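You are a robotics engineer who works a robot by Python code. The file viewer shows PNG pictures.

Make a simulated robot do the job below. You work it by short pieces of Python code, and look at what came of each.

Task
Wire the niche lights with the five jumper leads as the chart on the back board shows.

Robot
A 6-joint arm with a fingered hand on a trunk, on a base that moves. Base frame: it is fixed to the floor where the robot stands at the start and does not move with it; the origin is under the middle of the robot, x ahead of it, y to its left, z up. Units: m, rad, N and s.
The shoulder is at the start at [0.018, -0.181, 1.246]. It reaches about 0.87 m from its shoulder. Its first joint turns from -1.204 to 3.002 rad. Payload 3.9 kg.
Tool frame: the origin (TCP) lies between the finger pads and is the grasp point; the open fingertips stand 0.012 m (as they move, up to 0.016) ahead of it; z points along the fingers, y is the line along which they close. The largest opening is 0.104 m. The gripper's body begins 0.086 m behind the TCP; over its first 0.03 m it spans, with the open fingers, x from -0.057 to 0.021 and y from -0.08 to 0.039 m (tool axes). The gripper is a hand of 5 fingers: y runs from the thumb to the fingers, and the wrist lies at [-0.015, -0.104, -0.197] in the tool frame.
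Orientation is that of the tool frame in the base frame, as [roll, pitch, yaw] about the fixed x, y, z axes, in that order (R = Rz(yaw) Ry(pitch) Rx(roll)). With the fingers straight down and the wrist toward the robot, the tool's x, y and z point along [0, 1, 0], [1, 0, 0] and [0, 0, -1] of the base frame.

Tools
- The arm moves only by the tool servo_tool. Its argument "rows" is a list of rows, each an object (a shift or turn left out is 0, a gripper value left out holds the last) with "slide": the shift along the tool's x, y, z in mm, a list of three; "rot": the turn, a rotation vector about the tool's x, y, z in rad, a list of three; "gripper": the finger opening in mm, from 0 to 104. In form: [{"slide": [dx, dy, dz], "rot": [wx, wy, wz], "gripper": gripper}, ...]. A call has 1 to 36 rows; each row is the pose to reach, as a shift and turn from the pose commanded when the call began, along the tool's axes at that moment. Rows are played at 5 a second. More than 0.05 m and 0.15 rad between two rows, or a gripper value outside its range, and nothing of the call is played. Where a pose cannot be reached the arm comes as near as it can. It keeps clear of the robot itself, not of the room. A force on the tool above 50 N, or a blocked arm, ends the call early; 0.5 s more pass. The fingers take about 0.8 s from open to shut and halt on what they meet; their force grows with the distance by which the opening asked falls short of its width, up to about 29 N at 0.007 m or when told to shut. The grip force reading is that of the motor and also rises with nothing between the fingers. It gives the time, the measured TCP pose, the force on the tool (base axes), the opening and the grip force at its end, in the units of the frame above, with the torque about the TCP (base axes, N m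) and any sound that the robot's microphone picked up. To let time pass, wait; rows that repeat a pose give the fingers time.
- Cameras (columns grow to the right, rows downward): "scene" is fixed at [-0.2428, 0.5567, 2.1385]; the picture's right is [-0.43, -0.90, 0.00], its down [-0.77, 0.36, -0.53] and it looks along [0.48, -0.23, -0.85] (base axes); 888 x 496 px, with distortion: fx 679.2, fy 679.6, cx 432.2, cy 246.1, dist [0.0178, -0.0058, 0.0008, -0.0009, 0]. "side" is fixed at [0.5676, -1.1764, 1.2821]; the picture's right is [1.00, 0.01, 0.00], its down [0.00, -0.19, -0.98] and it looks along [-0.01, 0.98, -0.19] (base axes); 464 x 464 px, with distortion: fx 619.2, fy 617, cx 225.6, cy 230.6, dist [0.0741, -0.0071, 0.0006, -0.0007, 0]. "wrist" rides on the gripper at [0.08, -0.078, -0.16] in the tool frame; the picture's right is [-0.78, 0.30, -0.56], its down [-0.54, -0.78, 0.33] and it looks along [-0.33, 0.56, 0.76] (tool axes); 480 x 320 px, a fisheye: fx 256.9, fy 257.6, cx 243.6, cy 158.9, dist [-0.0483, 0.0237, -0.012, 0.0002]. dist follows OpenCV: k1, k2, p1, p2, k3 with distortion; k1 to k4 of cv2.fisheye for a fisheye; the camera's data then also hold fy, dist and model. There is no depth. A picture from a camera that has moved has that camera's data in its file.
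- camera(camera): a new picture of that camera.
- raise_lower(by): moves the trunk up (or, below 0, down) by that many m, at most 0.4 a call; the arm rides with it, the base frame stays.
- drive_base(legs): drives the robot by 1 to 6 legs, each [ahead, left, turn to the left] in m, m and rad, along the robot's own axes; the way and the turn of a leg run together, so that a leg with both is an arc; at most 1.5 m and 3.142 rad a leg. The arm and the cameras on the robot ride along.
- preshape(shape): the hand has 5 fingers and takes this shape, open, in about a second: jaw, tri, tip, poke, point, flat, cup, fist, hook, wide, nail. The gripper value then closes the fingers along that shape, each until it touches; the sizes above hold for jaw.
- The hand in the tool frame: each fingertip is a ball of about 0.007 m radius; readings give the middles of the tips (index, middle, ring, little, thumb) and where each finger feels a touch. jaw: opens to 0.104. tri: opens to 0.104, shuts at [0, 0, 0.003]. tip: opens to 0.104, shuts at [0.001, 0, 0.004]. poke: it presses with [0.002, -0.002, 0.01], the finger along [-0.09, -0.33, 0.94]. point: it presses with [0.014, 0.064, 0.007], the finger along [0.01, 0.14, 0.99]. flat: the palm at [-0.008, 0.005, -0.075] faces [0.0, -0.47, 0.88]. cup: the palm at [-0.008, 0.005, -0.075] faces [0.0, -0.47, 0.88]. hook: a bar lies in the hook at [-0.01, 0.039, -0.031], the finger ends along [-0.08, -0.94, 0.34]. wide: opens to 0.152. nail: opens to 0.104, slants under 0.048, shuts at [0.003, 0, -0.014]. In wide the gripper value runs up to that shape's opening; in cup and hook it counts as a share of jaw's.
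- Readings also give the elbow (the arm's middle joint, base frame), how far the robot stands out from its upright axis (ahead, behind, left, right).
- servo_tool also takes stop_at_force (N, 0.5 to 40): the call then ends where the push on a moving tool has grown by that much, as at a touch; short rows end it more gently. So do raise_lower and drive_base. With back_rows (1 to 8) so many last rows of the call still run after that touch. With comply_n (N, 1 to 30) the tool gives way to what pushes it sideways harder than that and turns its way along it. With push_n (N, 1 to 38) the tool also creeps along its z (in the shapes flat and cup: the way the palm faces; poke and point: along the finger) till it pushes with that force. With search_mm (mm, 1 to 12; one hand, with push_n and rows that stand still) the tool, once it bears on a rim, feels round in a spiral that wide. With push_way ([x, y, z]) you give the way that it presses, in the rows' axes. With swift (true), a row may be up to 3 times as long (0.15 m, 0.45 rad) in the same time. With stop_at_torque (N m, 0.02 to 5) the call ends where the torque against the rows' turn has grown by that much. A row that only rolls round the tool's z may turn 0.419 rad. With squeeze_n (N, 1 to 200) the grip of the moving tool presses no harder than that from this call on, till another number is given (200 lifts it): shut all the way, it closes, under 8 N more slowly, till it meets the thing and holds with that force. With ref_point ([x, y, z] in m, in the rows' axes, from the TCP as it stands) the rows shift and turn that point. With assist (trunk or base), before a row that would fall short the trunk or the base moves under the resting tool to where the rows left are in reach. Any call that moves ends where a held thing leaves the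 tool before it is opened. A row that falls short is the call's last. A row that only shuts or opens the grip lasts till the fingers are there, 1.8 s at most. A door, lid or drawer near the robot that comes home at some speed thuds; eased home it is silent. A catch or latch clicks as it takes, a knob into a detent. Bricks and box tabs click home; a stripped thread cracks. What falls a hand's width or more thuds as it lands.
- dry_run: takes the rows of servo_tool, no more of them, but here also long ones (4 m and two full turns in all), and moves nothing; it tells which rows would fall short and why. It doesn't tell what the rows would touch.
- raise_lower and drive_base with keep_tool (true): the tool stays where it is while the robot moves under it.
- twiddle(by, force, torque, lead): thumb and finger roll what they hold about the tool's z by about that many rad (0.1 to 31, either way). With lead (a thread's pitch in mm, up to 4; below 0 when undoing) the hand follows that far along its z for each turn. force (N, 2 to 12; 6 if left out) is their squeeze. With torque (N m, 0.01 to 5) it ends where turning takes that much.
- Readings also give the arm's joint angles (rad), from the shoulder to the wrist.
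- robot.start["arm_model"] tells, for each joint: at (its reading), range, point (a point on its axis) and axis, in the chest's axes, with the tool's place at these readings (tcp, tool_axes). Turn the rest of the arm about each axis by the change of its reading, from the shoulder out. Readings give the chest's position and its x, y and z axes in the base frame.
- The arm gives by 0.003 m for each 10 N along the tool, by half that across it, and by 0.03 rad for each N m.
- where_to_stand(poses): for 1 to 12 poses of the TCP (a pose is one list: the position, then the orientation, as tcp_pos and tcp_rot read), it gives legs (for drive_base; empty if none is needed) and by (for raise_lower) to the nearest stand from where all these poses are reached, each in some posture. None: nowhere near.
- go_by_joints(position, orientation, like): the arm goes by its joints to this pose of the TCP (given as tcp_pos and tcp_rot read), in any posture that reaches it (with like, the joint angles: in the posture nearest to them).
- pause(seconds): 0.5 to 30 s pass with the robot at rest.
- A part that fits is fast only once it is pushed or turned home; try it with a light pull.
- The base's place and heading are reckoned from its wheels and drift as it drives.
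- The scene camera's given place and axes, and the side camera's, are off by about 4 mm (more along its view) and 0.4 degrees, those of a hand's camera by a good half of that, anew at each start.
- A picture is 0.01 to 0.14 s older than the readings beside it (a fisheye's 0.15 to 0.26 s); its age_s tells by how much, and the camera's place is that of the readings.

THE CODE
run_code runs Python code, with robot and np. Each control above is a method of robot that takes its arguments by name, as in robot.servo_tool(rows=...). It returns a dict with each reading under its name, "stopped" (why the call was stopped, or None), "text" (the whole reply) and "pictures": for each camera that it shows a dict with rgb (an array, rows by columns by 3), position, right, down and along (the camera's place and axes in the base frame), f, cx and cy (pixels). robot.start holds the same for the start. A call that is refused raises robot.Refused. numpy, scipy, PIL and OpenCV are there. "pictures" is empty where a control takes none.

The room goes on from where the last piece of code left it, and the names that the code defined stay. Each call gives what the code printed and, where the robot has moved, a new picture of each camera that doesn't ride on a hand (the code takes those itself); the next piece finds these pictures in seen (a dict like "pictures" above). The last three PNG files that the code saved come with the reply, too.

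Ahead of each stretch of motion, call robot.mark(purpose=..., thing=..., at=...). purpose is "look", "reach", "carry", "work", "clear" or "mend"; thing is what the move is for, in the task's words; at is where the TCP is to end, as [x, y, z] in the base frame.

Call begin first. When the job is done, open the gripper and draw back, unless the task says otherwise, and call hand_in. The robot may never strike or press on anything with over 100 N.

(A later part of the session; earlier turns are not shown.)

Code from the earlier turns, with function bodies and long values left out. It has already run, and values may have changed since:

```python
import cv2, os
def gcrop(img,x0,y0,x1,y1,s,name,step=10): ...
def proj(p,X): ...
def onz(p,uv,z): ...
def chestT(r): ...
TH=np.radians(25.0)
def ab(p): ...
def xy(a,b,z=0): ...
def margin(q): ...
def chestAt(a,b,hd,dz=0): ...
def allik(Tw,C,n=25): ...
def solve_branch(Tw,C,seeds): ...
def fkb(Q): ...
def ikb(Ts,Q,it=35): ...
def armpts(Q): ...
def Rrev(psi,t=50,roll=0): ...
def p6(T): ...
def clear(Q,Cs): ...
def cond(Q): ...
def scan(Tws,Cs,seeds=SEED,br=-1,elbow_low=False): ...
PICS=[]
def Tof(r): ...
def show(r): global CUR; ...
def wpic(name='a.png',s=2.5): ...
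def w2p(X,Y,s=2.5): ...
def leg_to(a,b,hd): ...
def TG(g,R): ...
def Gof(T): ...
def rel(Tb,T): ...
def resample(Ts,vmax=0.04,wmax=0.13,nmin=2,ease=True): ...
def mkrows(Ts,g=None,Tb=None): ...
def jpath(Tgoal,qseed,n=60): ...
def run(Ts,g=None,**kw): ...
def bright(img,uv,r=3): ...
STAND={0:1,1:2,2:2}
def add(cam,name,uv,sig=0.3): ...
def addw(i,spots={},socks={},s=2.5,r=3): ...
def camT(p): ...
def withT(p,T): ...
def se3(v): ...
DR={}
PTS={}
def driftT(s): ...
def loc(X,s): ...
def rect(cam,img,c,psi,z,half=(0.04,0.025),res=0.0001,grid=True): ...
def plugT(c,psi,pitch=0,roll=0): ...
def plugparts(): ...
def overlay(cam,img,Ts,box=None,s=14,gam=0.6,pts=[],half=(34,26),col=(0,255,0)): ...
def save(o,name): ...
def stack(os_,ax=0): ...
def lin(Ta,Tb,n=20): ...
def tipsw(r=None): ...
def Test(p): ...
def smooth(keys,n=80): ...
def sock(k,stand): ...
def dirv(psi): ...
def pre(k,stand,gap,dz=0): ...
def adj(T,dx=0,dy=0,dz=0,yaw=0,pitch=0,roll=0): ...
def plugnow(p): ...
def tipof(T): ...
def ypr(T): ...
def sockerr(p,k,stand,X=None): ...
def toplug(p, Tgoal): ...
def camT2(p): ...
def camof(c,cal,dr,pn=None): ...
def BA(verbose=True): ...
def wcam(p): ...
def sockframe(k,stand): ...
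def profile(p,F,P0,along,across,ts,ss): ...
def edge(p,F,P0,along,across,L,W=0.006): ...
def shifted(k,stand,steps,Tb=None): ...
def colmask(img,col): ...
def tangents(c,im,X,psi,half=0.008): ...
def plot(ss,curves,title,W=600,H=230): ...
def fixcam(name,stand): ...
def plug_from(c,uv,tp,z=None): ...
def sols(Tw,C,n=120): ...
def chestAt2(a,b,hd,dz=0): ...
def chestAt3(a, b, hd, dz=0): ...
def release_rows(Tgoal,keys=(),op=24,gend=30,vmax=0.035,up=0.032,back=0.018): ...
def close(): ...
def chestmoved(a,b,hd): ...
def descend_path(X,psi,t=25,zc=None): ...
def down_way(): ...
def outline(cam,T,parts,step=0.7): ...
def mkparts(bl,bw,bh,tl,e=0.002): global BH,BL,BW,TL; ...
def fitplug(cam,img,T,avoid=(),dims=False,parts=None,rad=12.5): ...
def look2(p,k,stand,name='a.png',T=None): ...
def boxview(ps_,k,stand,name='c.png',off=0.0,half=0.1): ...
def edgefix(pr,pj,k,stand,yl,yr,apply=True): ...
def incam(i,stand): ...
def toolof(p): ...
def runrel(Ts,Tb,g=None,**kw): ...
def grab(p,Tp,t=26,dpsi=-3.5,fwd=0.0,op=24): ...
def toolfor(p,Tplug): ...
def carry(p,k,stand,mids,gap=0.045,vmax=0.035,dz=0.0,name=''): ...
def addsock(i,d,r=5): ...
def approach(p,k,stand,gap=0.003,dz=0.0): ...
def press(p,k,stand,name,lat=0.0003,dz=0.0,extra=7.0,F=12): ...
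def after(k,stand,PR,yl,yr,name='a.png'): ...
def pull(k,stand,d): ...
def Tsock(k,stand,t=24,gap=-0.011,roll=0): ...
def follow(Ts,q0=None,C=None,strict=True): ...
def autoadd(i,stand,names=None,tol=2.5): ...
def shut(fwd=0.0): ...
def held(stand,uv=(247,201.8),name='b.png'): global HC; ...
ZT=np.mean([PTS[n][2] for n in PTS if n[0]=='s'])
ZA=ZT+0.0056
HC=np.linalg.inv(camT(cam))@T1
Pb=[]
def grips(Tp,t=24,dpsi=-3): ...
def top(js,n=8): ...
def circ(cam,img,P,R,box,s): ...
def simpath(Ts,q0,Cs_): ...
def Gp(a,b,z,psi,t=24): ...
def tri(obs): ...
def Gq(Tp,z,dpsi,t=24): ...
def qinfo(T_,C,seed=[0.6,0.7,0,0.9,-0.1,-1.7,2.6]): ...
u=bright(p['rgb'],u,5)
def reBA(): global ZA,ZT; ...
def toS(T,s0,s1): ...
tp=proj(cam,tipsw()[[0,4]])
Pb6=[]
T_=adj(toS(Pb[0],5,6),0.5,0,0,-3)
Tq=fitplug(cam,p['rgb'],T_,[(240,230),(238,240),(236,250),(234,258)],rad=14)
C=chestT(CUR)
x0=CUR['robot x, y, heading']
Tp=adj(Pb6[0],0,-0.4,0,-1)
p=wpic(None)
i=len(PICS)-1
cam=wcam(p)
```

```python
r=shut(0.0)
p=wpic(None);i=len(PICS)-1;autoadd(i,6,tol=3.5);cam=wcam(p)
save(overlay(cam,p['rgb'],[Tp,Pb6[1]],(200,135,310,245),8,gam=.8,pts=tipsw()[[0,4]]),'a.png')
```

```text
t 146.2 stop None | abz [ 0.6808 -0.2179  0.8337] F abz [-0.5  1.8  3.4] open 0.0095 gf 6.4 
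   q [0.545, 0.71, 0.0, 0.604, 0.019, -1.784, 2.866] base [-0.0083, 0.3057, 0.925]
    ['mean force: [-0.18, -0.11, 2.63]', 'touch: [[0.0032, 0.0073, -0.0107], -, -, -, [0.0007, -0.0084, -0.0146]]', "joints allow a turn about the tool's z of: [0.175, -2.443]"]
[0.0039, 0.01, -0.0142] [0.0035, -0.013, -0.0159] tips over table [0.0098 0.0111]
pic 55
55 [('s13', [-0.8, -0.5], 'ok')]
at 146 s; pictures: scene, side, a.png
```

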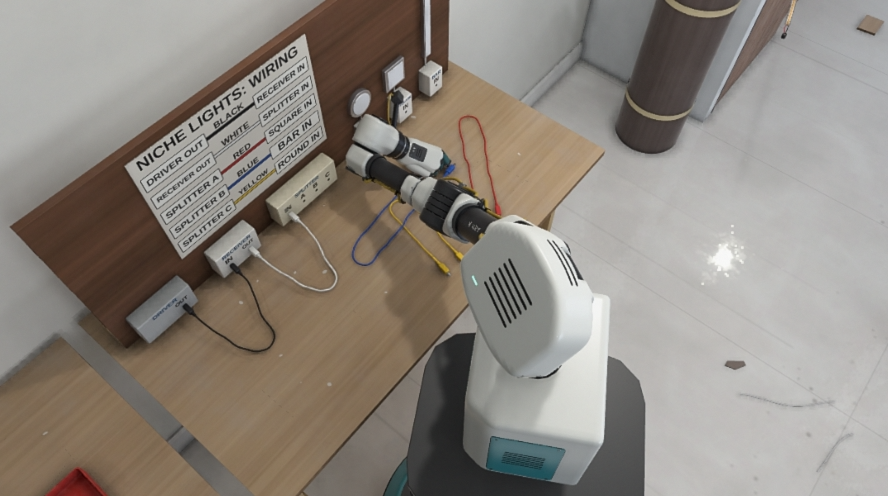

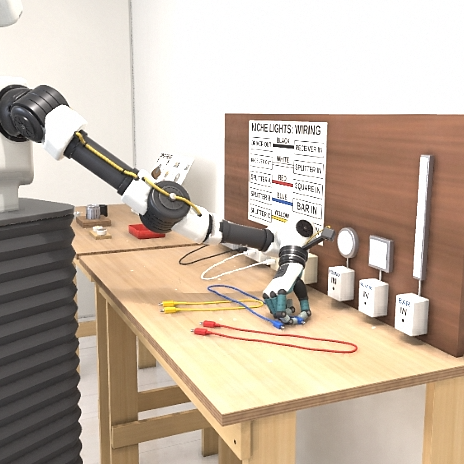

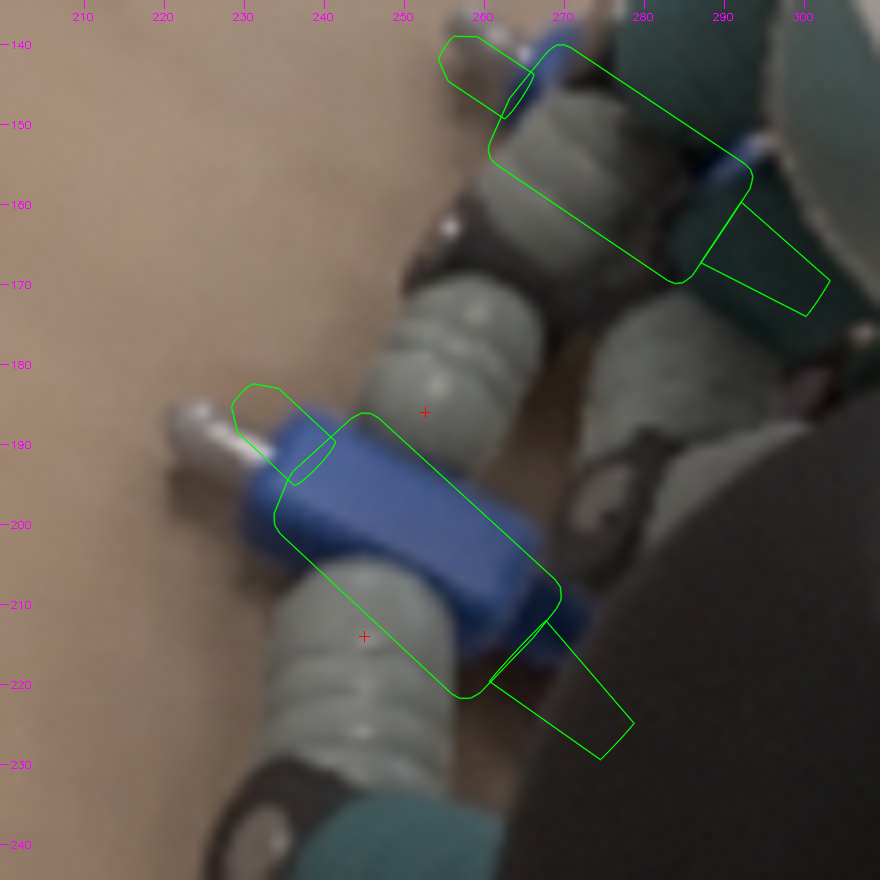

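```python
def refit(p,Tq0,name='b.png',rad=12.5,apply=True):
    global HC
    cam=wcam(p);Tq=fitplug(cam,p['rgb'],Tq0,proj(cam,tipsw()[[0,4]]),rad=rad);T=toolof(p)
    if apply: HC=np.linalg.inv(camT(cam))@Tq
    print('plug px',proj(cam,Tq[:3,3]),'yaw in hand',round(ypr(Tq)[0]-np.degrees(np.arctan2(T[1,0],T[0,0])),1),'in tool',(np.linalg.inv(T)@Tq)[:3,3])
    save(overlay(cam,p['rgb'],[Tq],s=10,pts=tipsw()[[0,4]],half=(44,36),gam=.9),name);return Tq
T=toolof(p);z=(T@np.r_[0.0022,-0.0019,-0.0107,1])[2];print(z-ZT)
Tq=refit(p,plugT(onz(cam,(248.5,201),z),np.degrees(np.arctan2(T[1,0],T[0,0]))-9))
mids=[plugT(xy(0.705,-0.15,0.884),-35),plugT(xy(0.735,-0.04,0.89),5)]
Tb=toolof(p);Tg=toolfor(p,pre('B',6,0.045,0));k1=Tb.copy();k1[2,3]+=0.022;k0=Tb.copy();k0[2,3]+=0.008
path=[k0]+resample(smooth([k0,k1]+[toolfor(p,m) for m in mids]+[Tg]),vmax=0.035)
Qs=follow(path+[toolfor(p,pre('B',6,g,0)) for g in (0.03,0.01,-0.009)],strict=False);print(Qs.round(2))
```

```text
0.005058060789864038
fit [0.08 0.7  1.01] -0.2141
plug px [247.9819 201.7166] yaw in hand -7.0 in tool [ 0.0017 -0.0007 -0.0109]
follow: n 17 err 0.0 margin 0.06 cond 0.03 self 0.051 room 0.068 maxstep 0.2 q_end [ 0.39  0.39  0.    1.27 -0.38 -1.5   1.99]
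[[ 0.56  0.72  0.    0.59  0.02 -1.78  2.85]
 [ 0.49  0.74  0.    0.72  0.06 -1.86  2.85]
 [ 0.39  0.74  0.    0.93  0.08 -1.92  2.8 ]
 [ 0.37  0.7   0.    1.04  0.02 -1.94  2.75]
 [ 0.34  0.67  0.    1.13 -0.02 -1.94  2.68]
 [ 0.3   0.65  0.    1.22 -0.06 -1.93  2.61]
 [ 0.26  0.63  0.    1.3  -0.1  -1.9   2.54]
 [ 0.23  0.61  0.    1.37 -0.13 -1.87  2.46]
 [ 0.21  0.59  0.    1.43 -0.17 -1.83  2.38]
 [ 0.19  0.56  0.    1.48 -0.2  -1.78  2.3 ]
 [ 0.19  0.52  0.    1.51 -0.25 -1.73  2.21]
 [ 0.2   0.46  0.    1.53 -0.31 -1.67  2.11]
 [ 0.21  0.41  0.    1.53 -0.35 -1.63  2.05]
 [ 0.21  0.39  0.    1.53 -0.36 -1.61  2.02]
 [ 0.26  0.39  0.    1.47 -0.37 -1.58  2.01]
 [ 0.32  0.39  0.    1.37 -0.37 -1.54  2.  ]
 [ 0.39  0.39  0.    1.27 -0.38 -1.5   1.99]]
at 146 s; pictures: b.png
```

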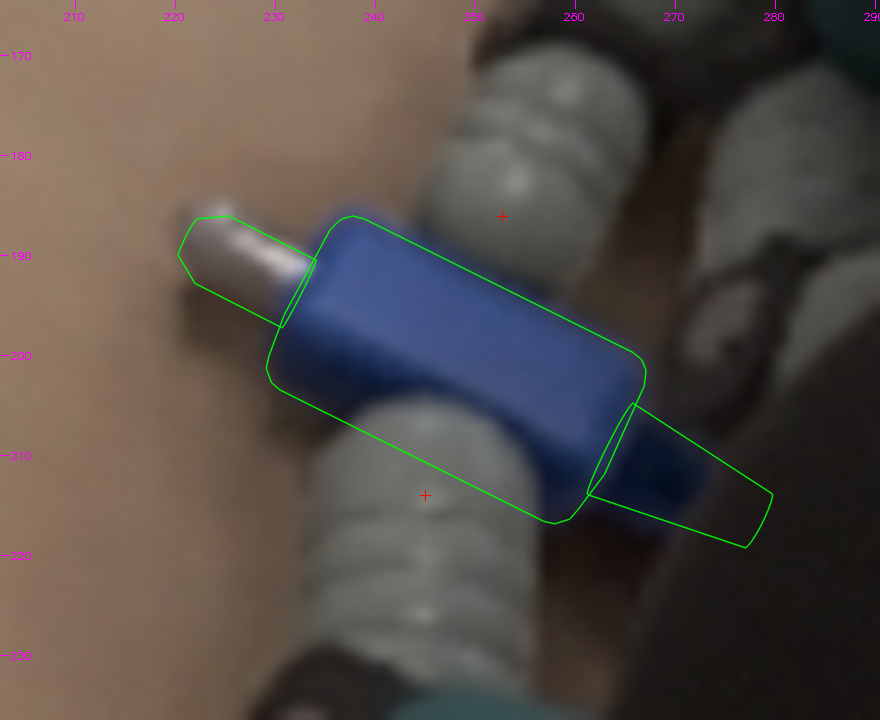

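```python
r=carry(p,'B',6,mids,name="blue lead's first plug")
p=wpic('a.png');PR=p;i=len(PICS)-1
autoadd(i,6,tol=3.5)
cam=wcam(p);print({k:(proj(cam,sock(k,6)[0])*2.5).round(0).tolist() for k in ('A','B','C','ROUND')})
sockerr(p,'B',6);look2(p,'B',6,'b.png')
```

```text
follow: n 14 err 0.0 margin 0.06 cond 0.03 self 0.051 room 0.068 maxstep 0.2 q_end [ 0.21  0.39  0.    1.53 -0.36 -1.61  2.02]
t 149.7 stop None | abz [0.7538 0.0455 0.8737] F abz [ 0.1 -0.  -0.5] open 0.0068 gf 6.6 
   q [0.206, 0.389, 0.0, 1.555, -0.363, -1.62, 2.018] base [-0.0083, 0.3057, 0.925]
    ['touch: [[0.0032, 0.005, -0.0126], -, -, -, [0.0017, -0.0064, -0.0139]]', "joints allow a turn about the tool's z of: [1.047, -2.094]"]
pic 56
56 [('C', [2.4, -1.1], 'ok'), ('s13', [-0.9, 0.5], 'ok'), ('s8', [-0.6, -0.4], 'ok'), ('s9', [-0.8, -0.4], 'ok')]
{'A': [345.0, 509.0], 'B': [419.0, 403.0], 'C': [485.0, 315.0], 'ROUND': [654.0, 111.0]}
socket from tip: ahead 45.9 left 0.4 up -1.0 mm; plug ypr [23.4  0.2  0.4] want 23.5
at 150 s; pictures: scene, side, a.png, b.png
```

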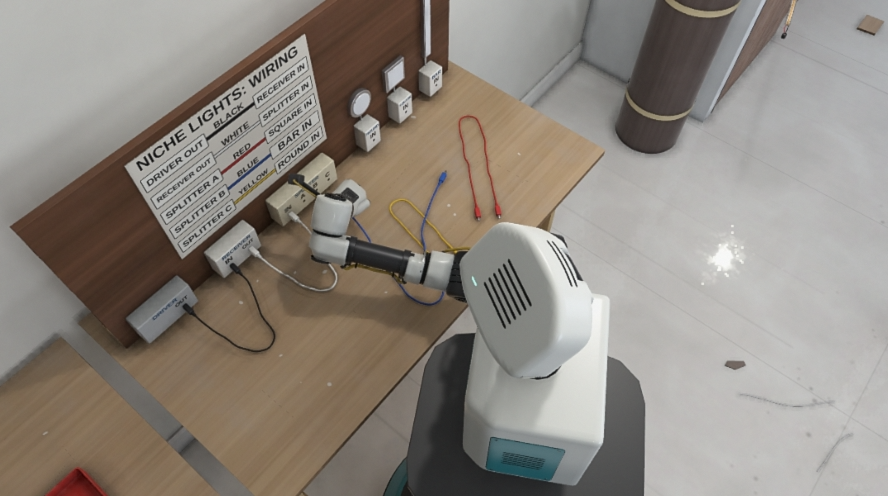

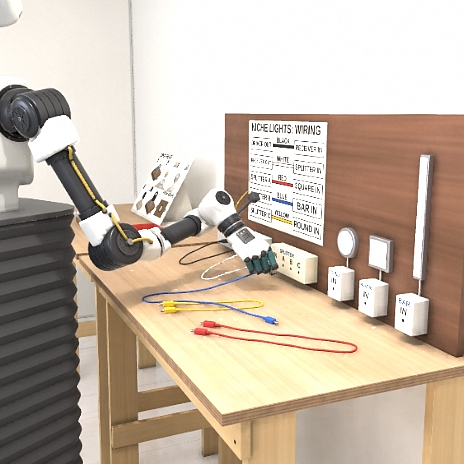

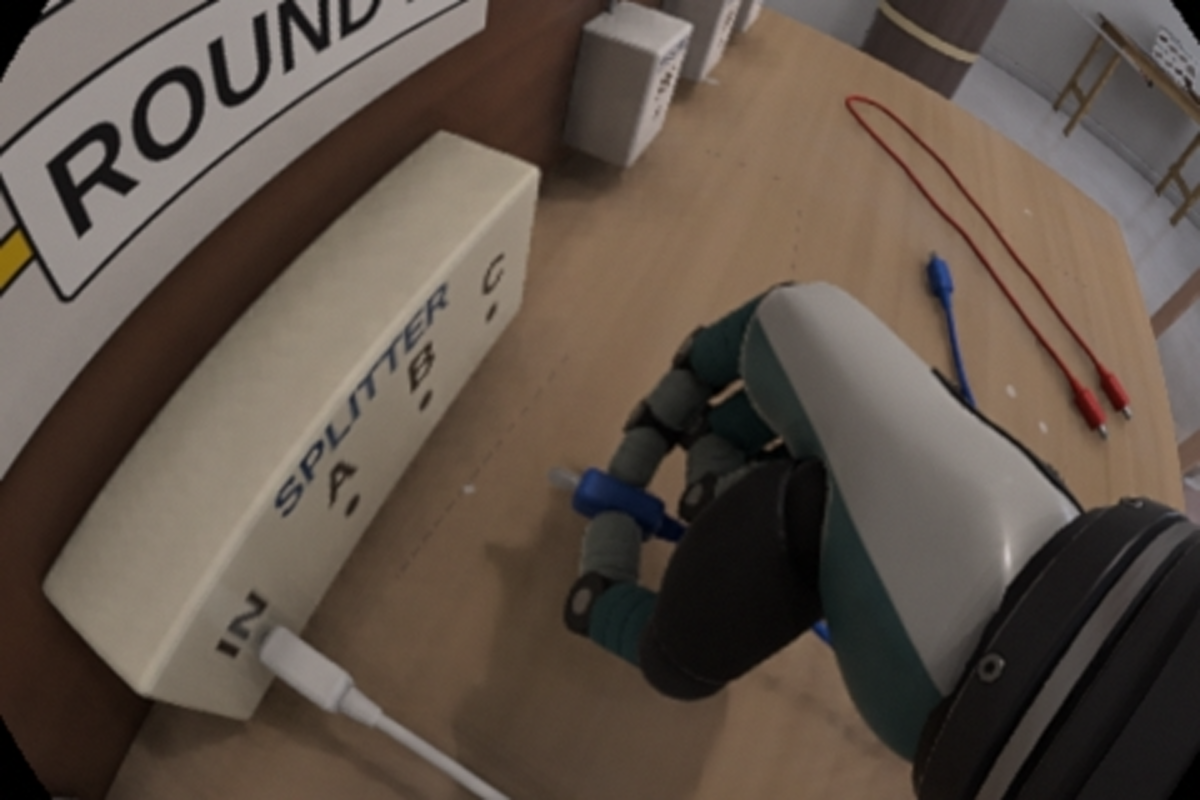

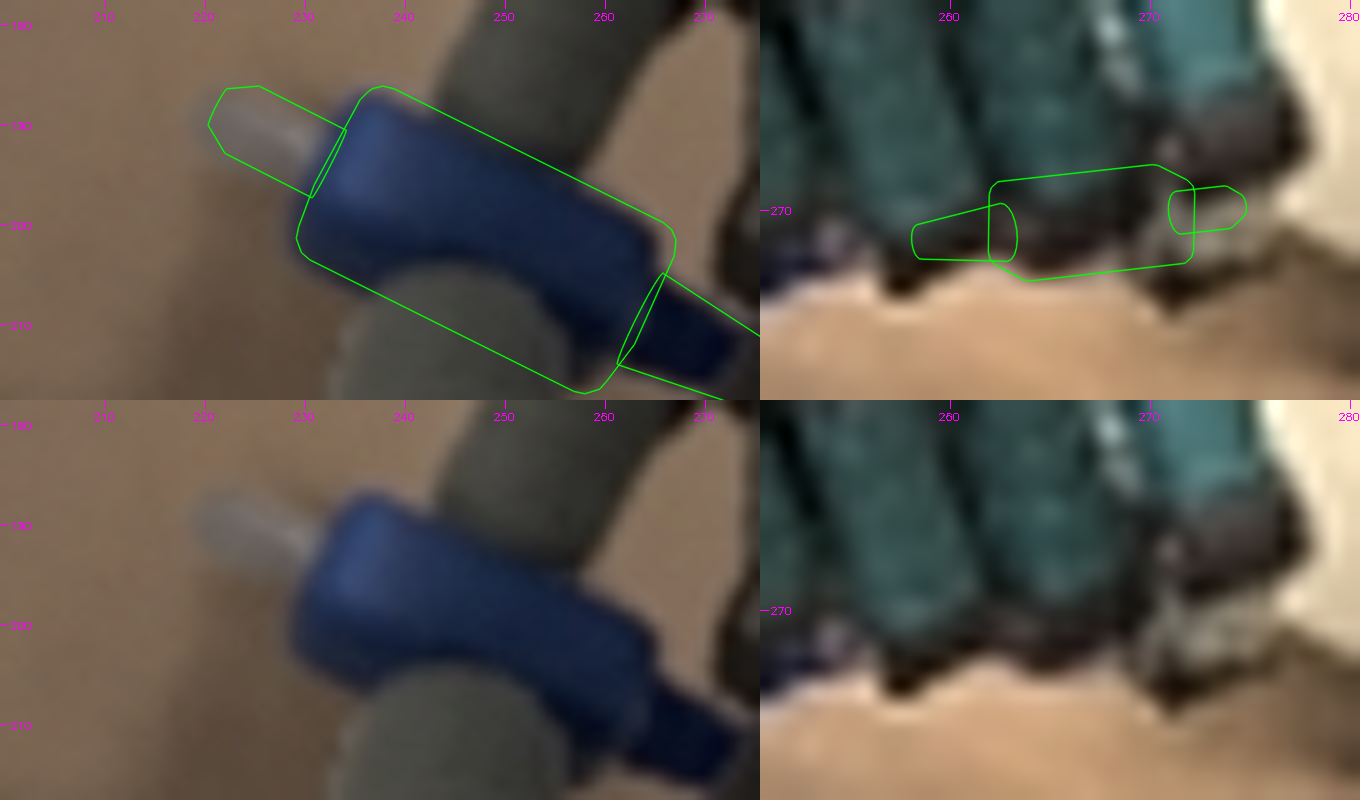

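```python
addsock(56,{'A':(352,505),'B':(426,399),'C':(491,312)},3)
reBA();cam=wcam(p)
print({k:(proj(cam,sock(k,6)[0])*2.5).round(1).tolist() for k in ('A','B','C')})
Tq=refit(p,adj(plugnow(p),0.7,0.3,0,0))
sockerr(p,'B',6)
boxview([PR],'B',6,off=0.02,half=0.11)
gcrop(seen['scene']['rgb'],330,140,520,320,5,'a.png')
```

```text
A [140.46 201.82] B [169.72 159.89] C [196.08 124.62] 
table z 0.8385 socket z 0.8833
{'A': [351.1, 504.5], 'B': [424.4, 399.6], 'C': [489.9, 312.0]}
fit [-0.07  0.21  0.54] -0.1928
plug px [246.907  201.8951] yaw in hand -5.8 in tool [ 0.0026 -0.0011 -0.0104]
socket from tip: ahead 44.6 left -2.7 up -1.6 mm; plug ypr [24.5  0.   0.3] want 23.6
at 150 s; pictures: b.png, c.png, a.png
```

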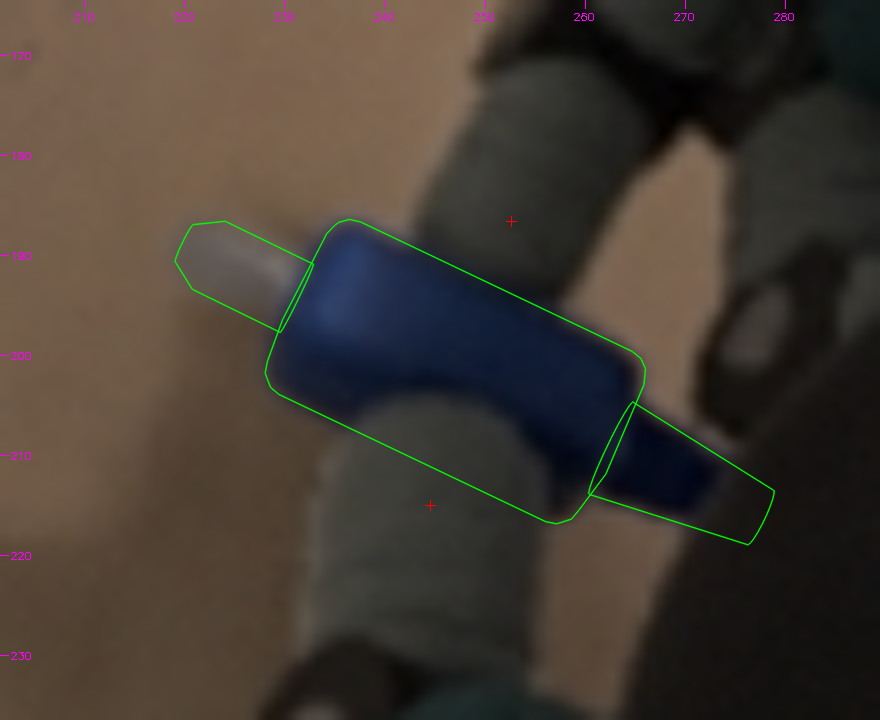

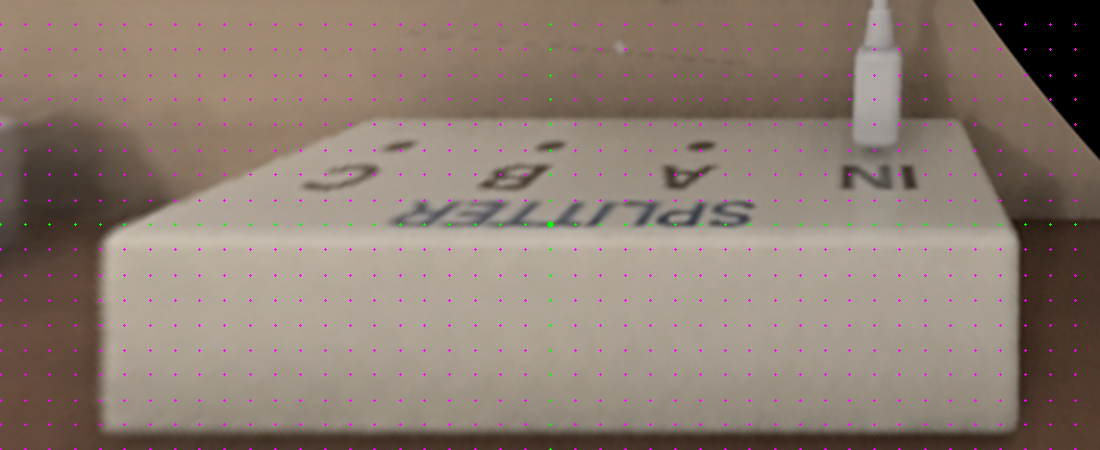

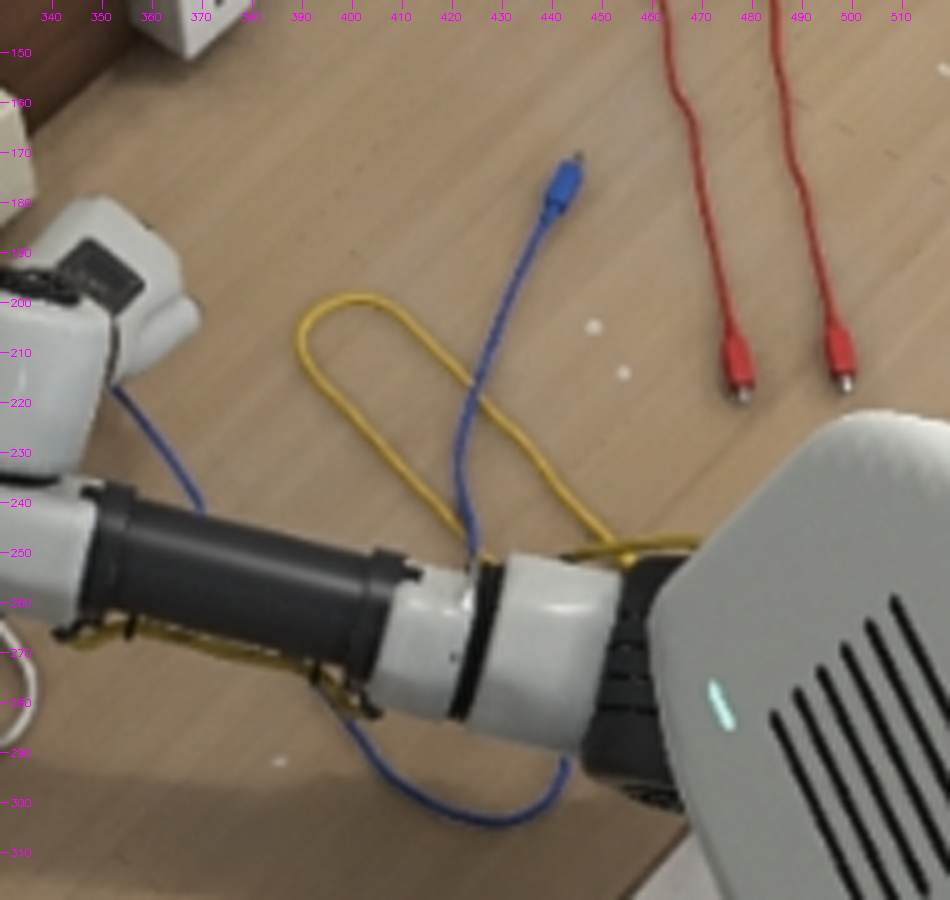

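```python
r=approach(p,'B',6)
p=after('B',6,PR,0.1136,-0.0696)
save(cv2.resize(p['rgb'],None,fx=2.5,fy=2.5,interpolation=cv2.INTER_CUBIC),'b.png')
```

```text
follow: n 6 err 0.0 margin 0.4 cond 0.109 self 0.052 room 0.089 maxstep 0.05 q_end [ 0.35  0.39  0.    1.33 -0.37 -1.53  2.01]
t 151.2 stop None | abz [0.7968 0.0436 0.8727] F abz [ 0.1 -0.   0.6] open 0.0067 gf 5.8 
   q [0.344, 0.382, 0.0, 1.349, -0.384, -1.541, 2.005] base [-0.0083, 0.3057, 0.925]
    ['touch: [[0.0039, 0.004, -0.0128], -, -, -, [0.0022, -0.0078, -0.0147]]', "joints allow a turn about the tool's z of: [1.222, -4.538]"]
pic 57
edges [[113.57, -69.68], [114.2, -68.6]] camera really: left -0.71 up 0.30 mm
socket from tip: ahead 1.4 left -0.8 up -0.0 mm; plug ypr [23.8  0.1 -0. ] want 23.6
at 151 s; pictures: scene, side, a.png, b.png
```

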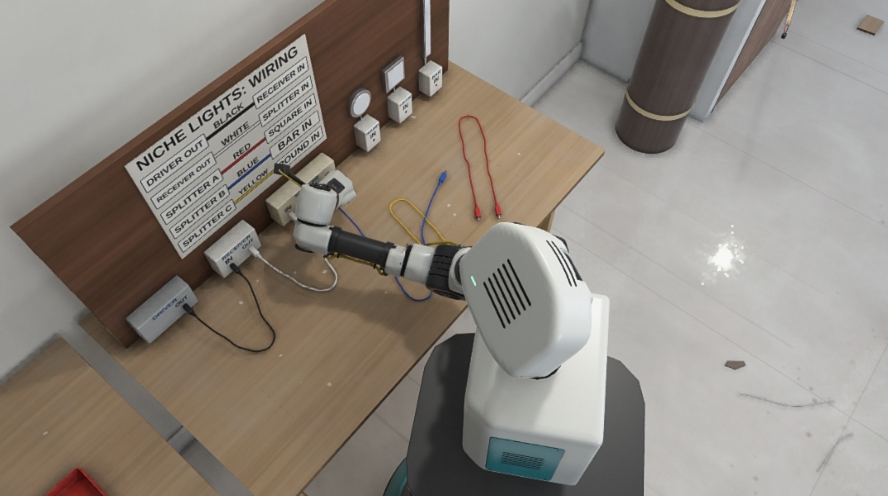

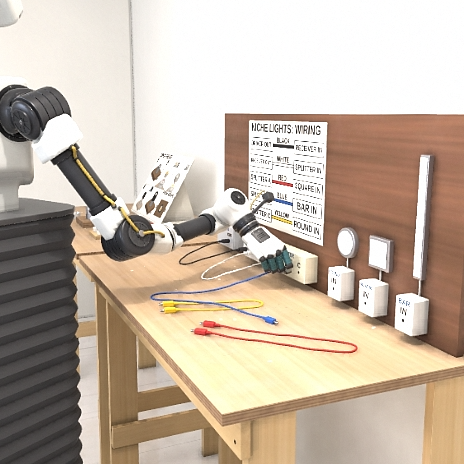

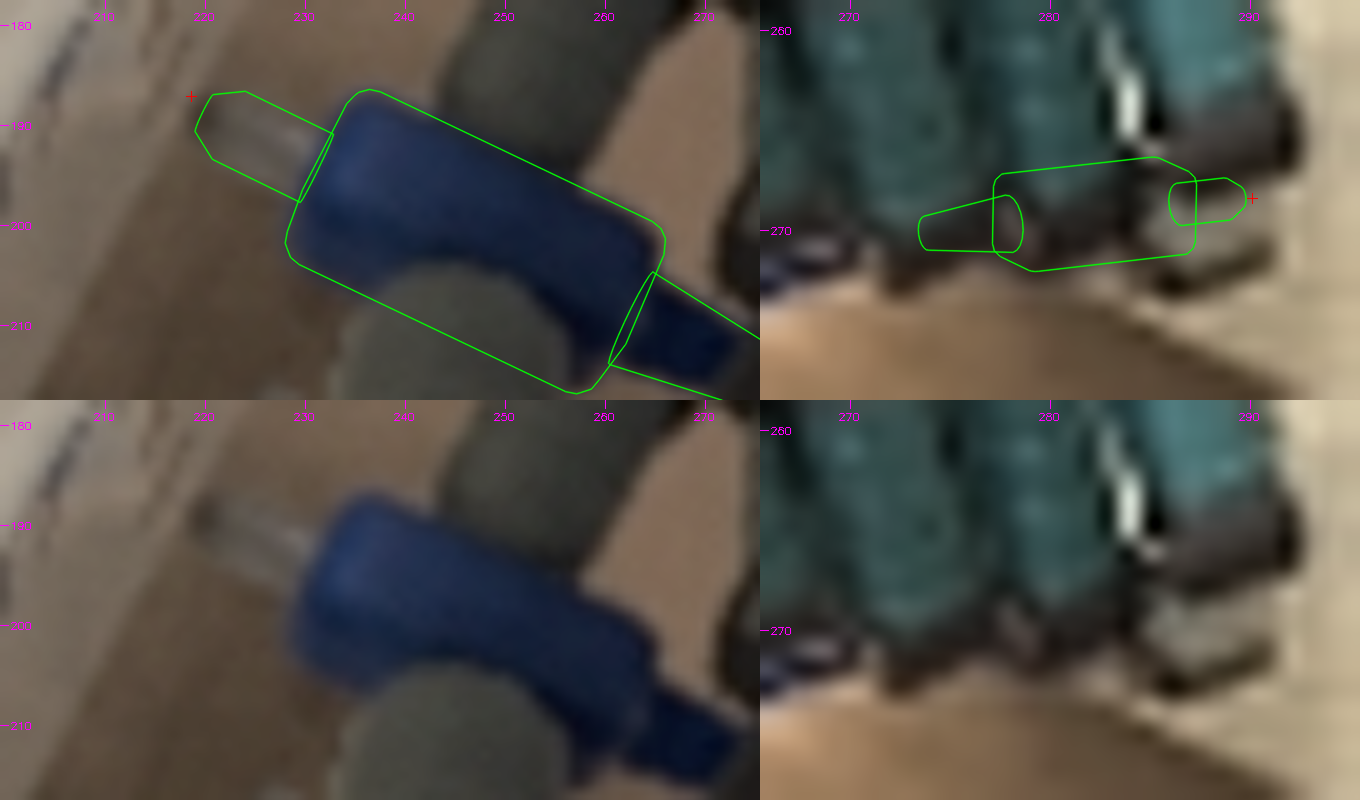

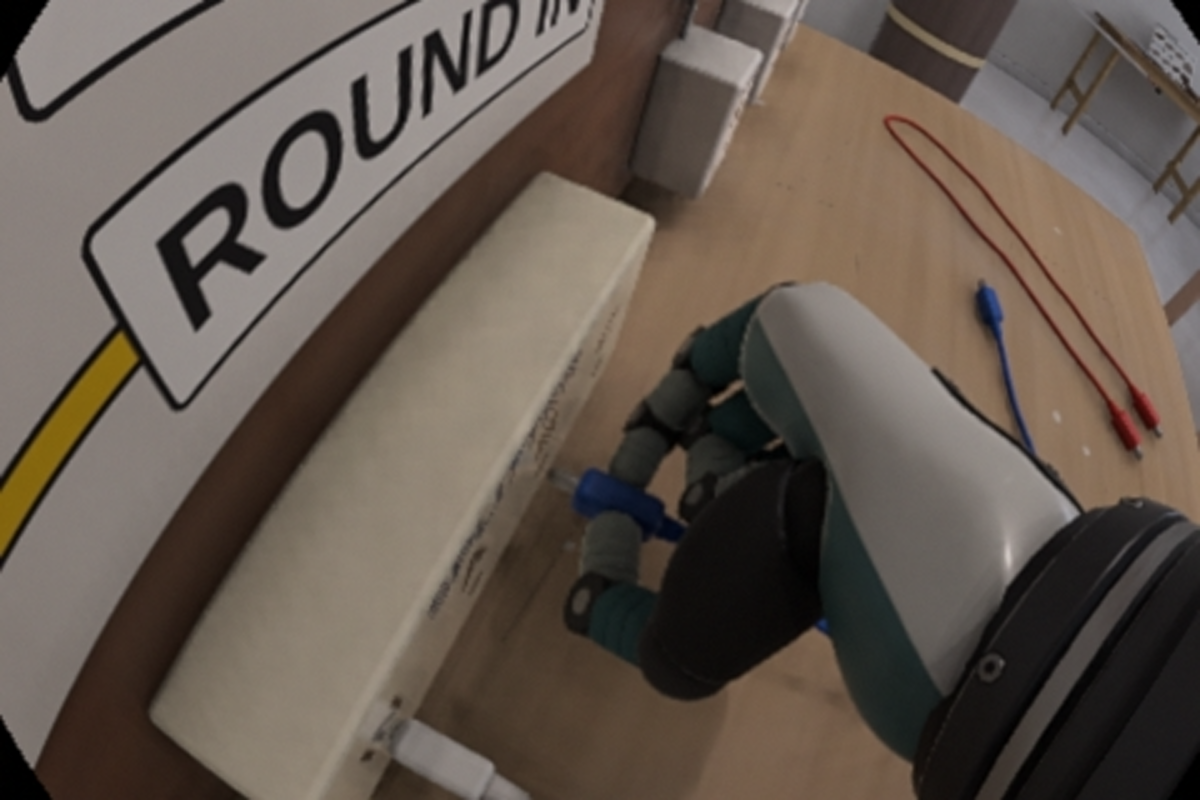

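```python
r=press(p,'B',6,"blue lead's first plug",lat=-0.0003,F=16)
p2=wpic(None);STAND[len(PICS)-1]=6;sockerr(p2,'B',6);look2(p2,'B',6)
```

```text
t 153.5 stop None | abz [0.8065 0.0421 0.8715] F abz [-14.1   1.6   0.5] open 0.0067 gf 20.1 
   q [0.394, 0.38, 0.0, 1.264, -0.391, -1.51, 2.007] base [-0.0084, 0.3056, 0.925]
    ['touch: [[-0.0002, 0.0039, -0.01], -, -, -, [-0.0001, -0.0083, -0.0107]]', "joints allow a turn about the tool's z of: [1.222, -4.538]"]
pic 58
socket from tip: ahead -8.7 left 0.0 up 1.2 mm; plug ypr [23.2 -0.1 -0.1] want 23.6
at 154 s; pictures: scene, side, a.png
```

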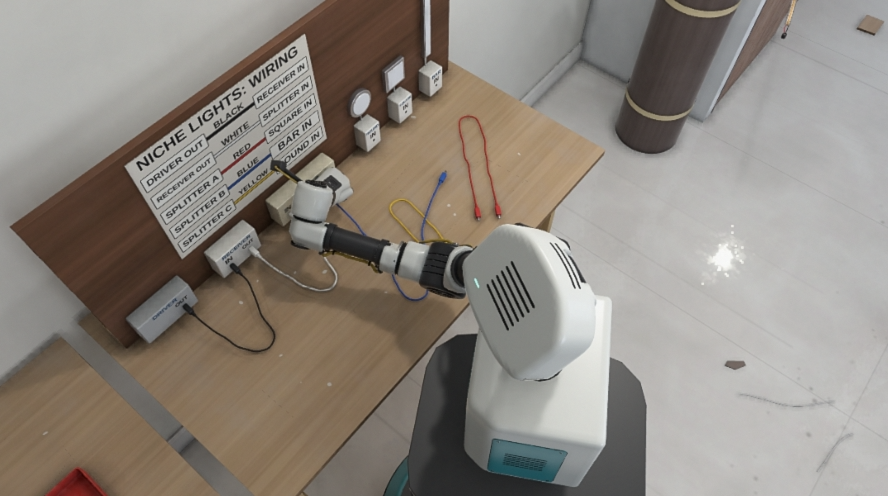

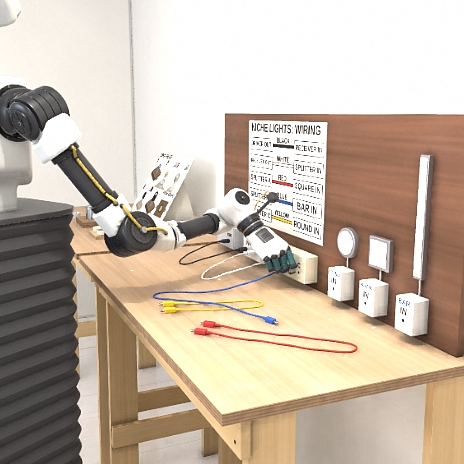

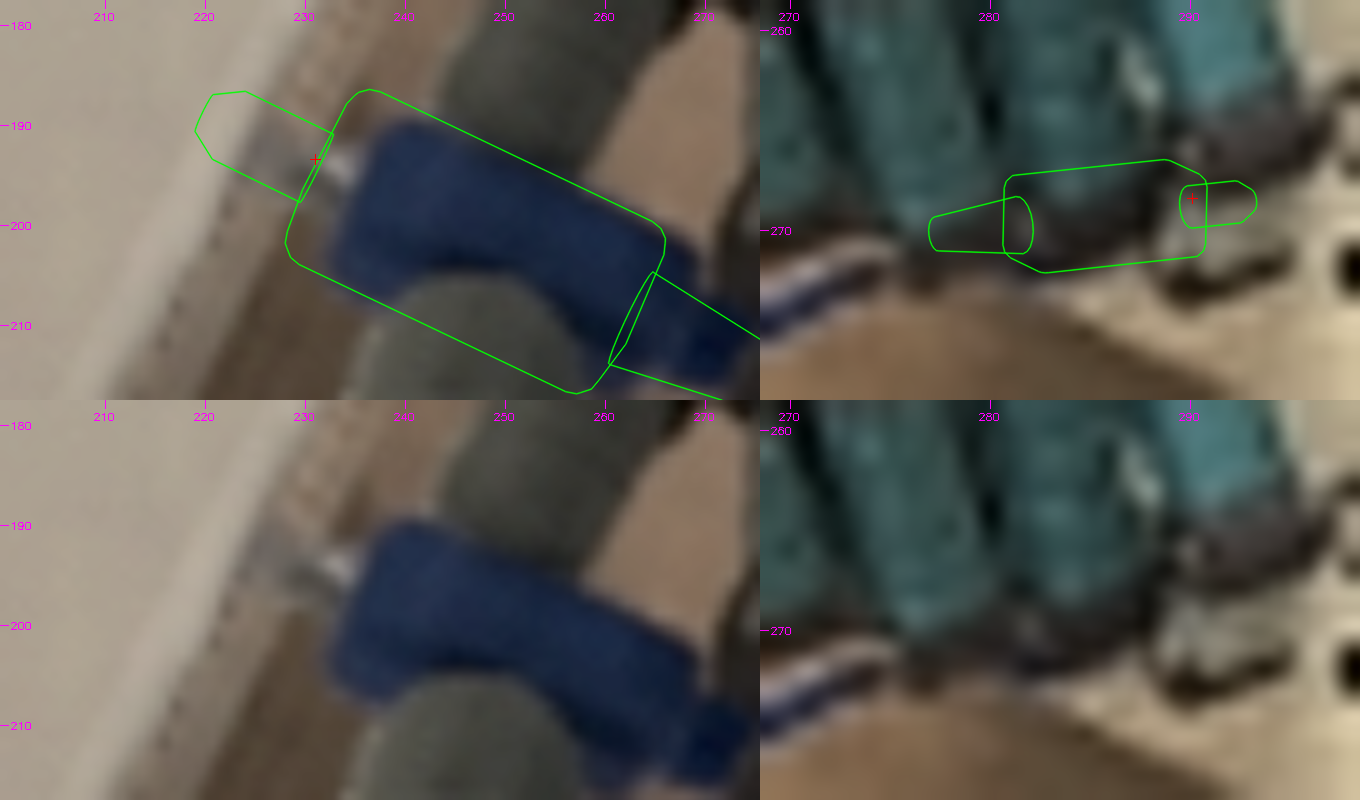

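```python
pth=shifted('B',6,[(x,0.6,0.3) for x in (1.0,2.0,3.0,4.0,4.8)])
r=run(pth,stop_at_force=8)
p3=wpic(None);STAND[len(PICS)-1]=6;sockerr(p3,'B',6);look2(p3,'B',6)
```

```text
t 154.9 stop None | abz [0.8119 0.0418 0.8719] F abz [-14.7   1.8  -0.9] open 0.0066 gf 20.2 
   q [0.414, 0.379, 0.0, 1.239, -0.394, -1.501, 2.005] base [-0.0083, 0.3057, 0.925]
    ['touch: [[0.002, 0.0044, -0.0113], -, -, -, [0.002, -0.0084, -0.012]]', "joints allow a turn about the tool's z of: [1.396, -4.363]", 'heard: snap']
   end err mm [ 0.7 -0.8  0.1] deg [ 0.15 -0.    0.05]
pic 59
socket from tip: ahead -13.4 left 0.6 up 1.3 mm; plug ypr [23.2 -0.1 -0. ] want 23.6
at 155 s; pictures: scene, side, a.png
```

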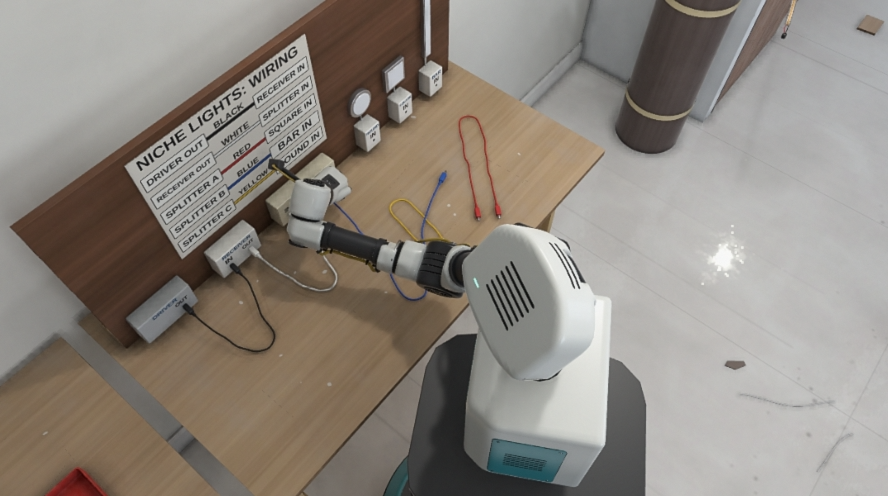

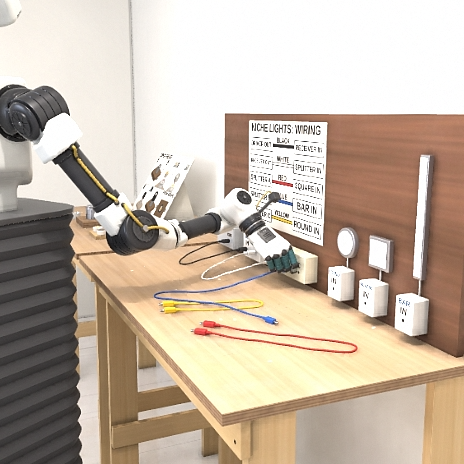

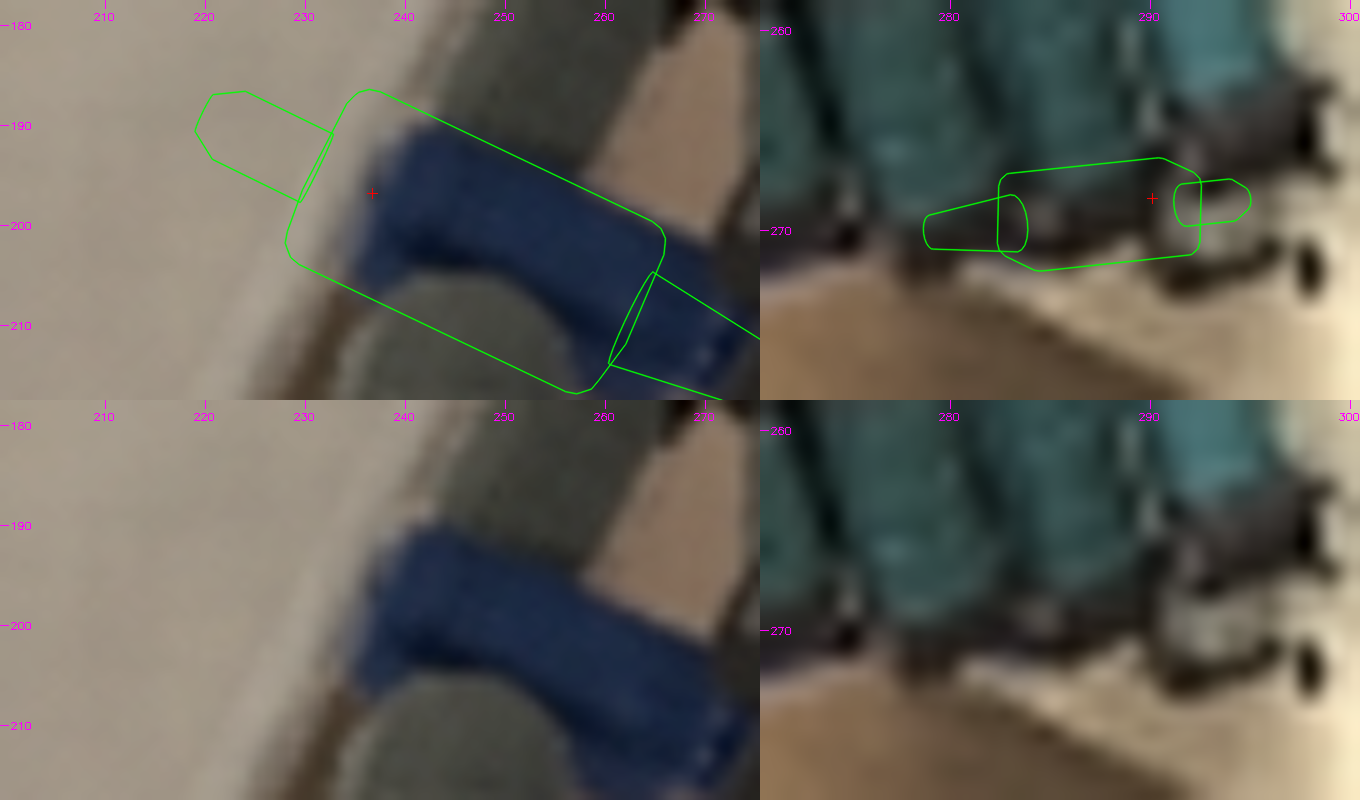

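```python
r=pull('B',6,10.2)
p4=wpic(None);STAND[len(PICS)-1]=6;sockerr(p4,'B',6);look2(p4,'B',6)
save(cv2.resize(p4['rgb'],None,fx=2.5,fy=2.5,interpolation=cv2.INTER_CUBIC),'b.png')
```

```text
t 156.1 stop None | abz [0.8103 0.0424 0.8708] F abz [ 3.  -0.1 -2.1] open 0.0058 gf 19.6 
   q [0.389, 0.382, 0.0, 1.283, -0.389, -1.517, 2.005] base [-0.0081, 0.3058, 0.925]
    ['touch: [[0.0069, 0.0048, -0.0094], -, -, -, [0.004, -0.0079, -0.0109]]', "joints allow a turn about the tool's z of: [1.222, -4.538]"]
   end err mm [ 8.5  0.4 -1.1] deg [-0.01  0.   -0.1 ]
pic 60
socket from tip: ahead -11.2 left 0.3 up 1.9 mm; plug ypr [23.3 -0.   0. ] want 23.6
at 156 s; pictures: scene, side, a.png, b.png
```

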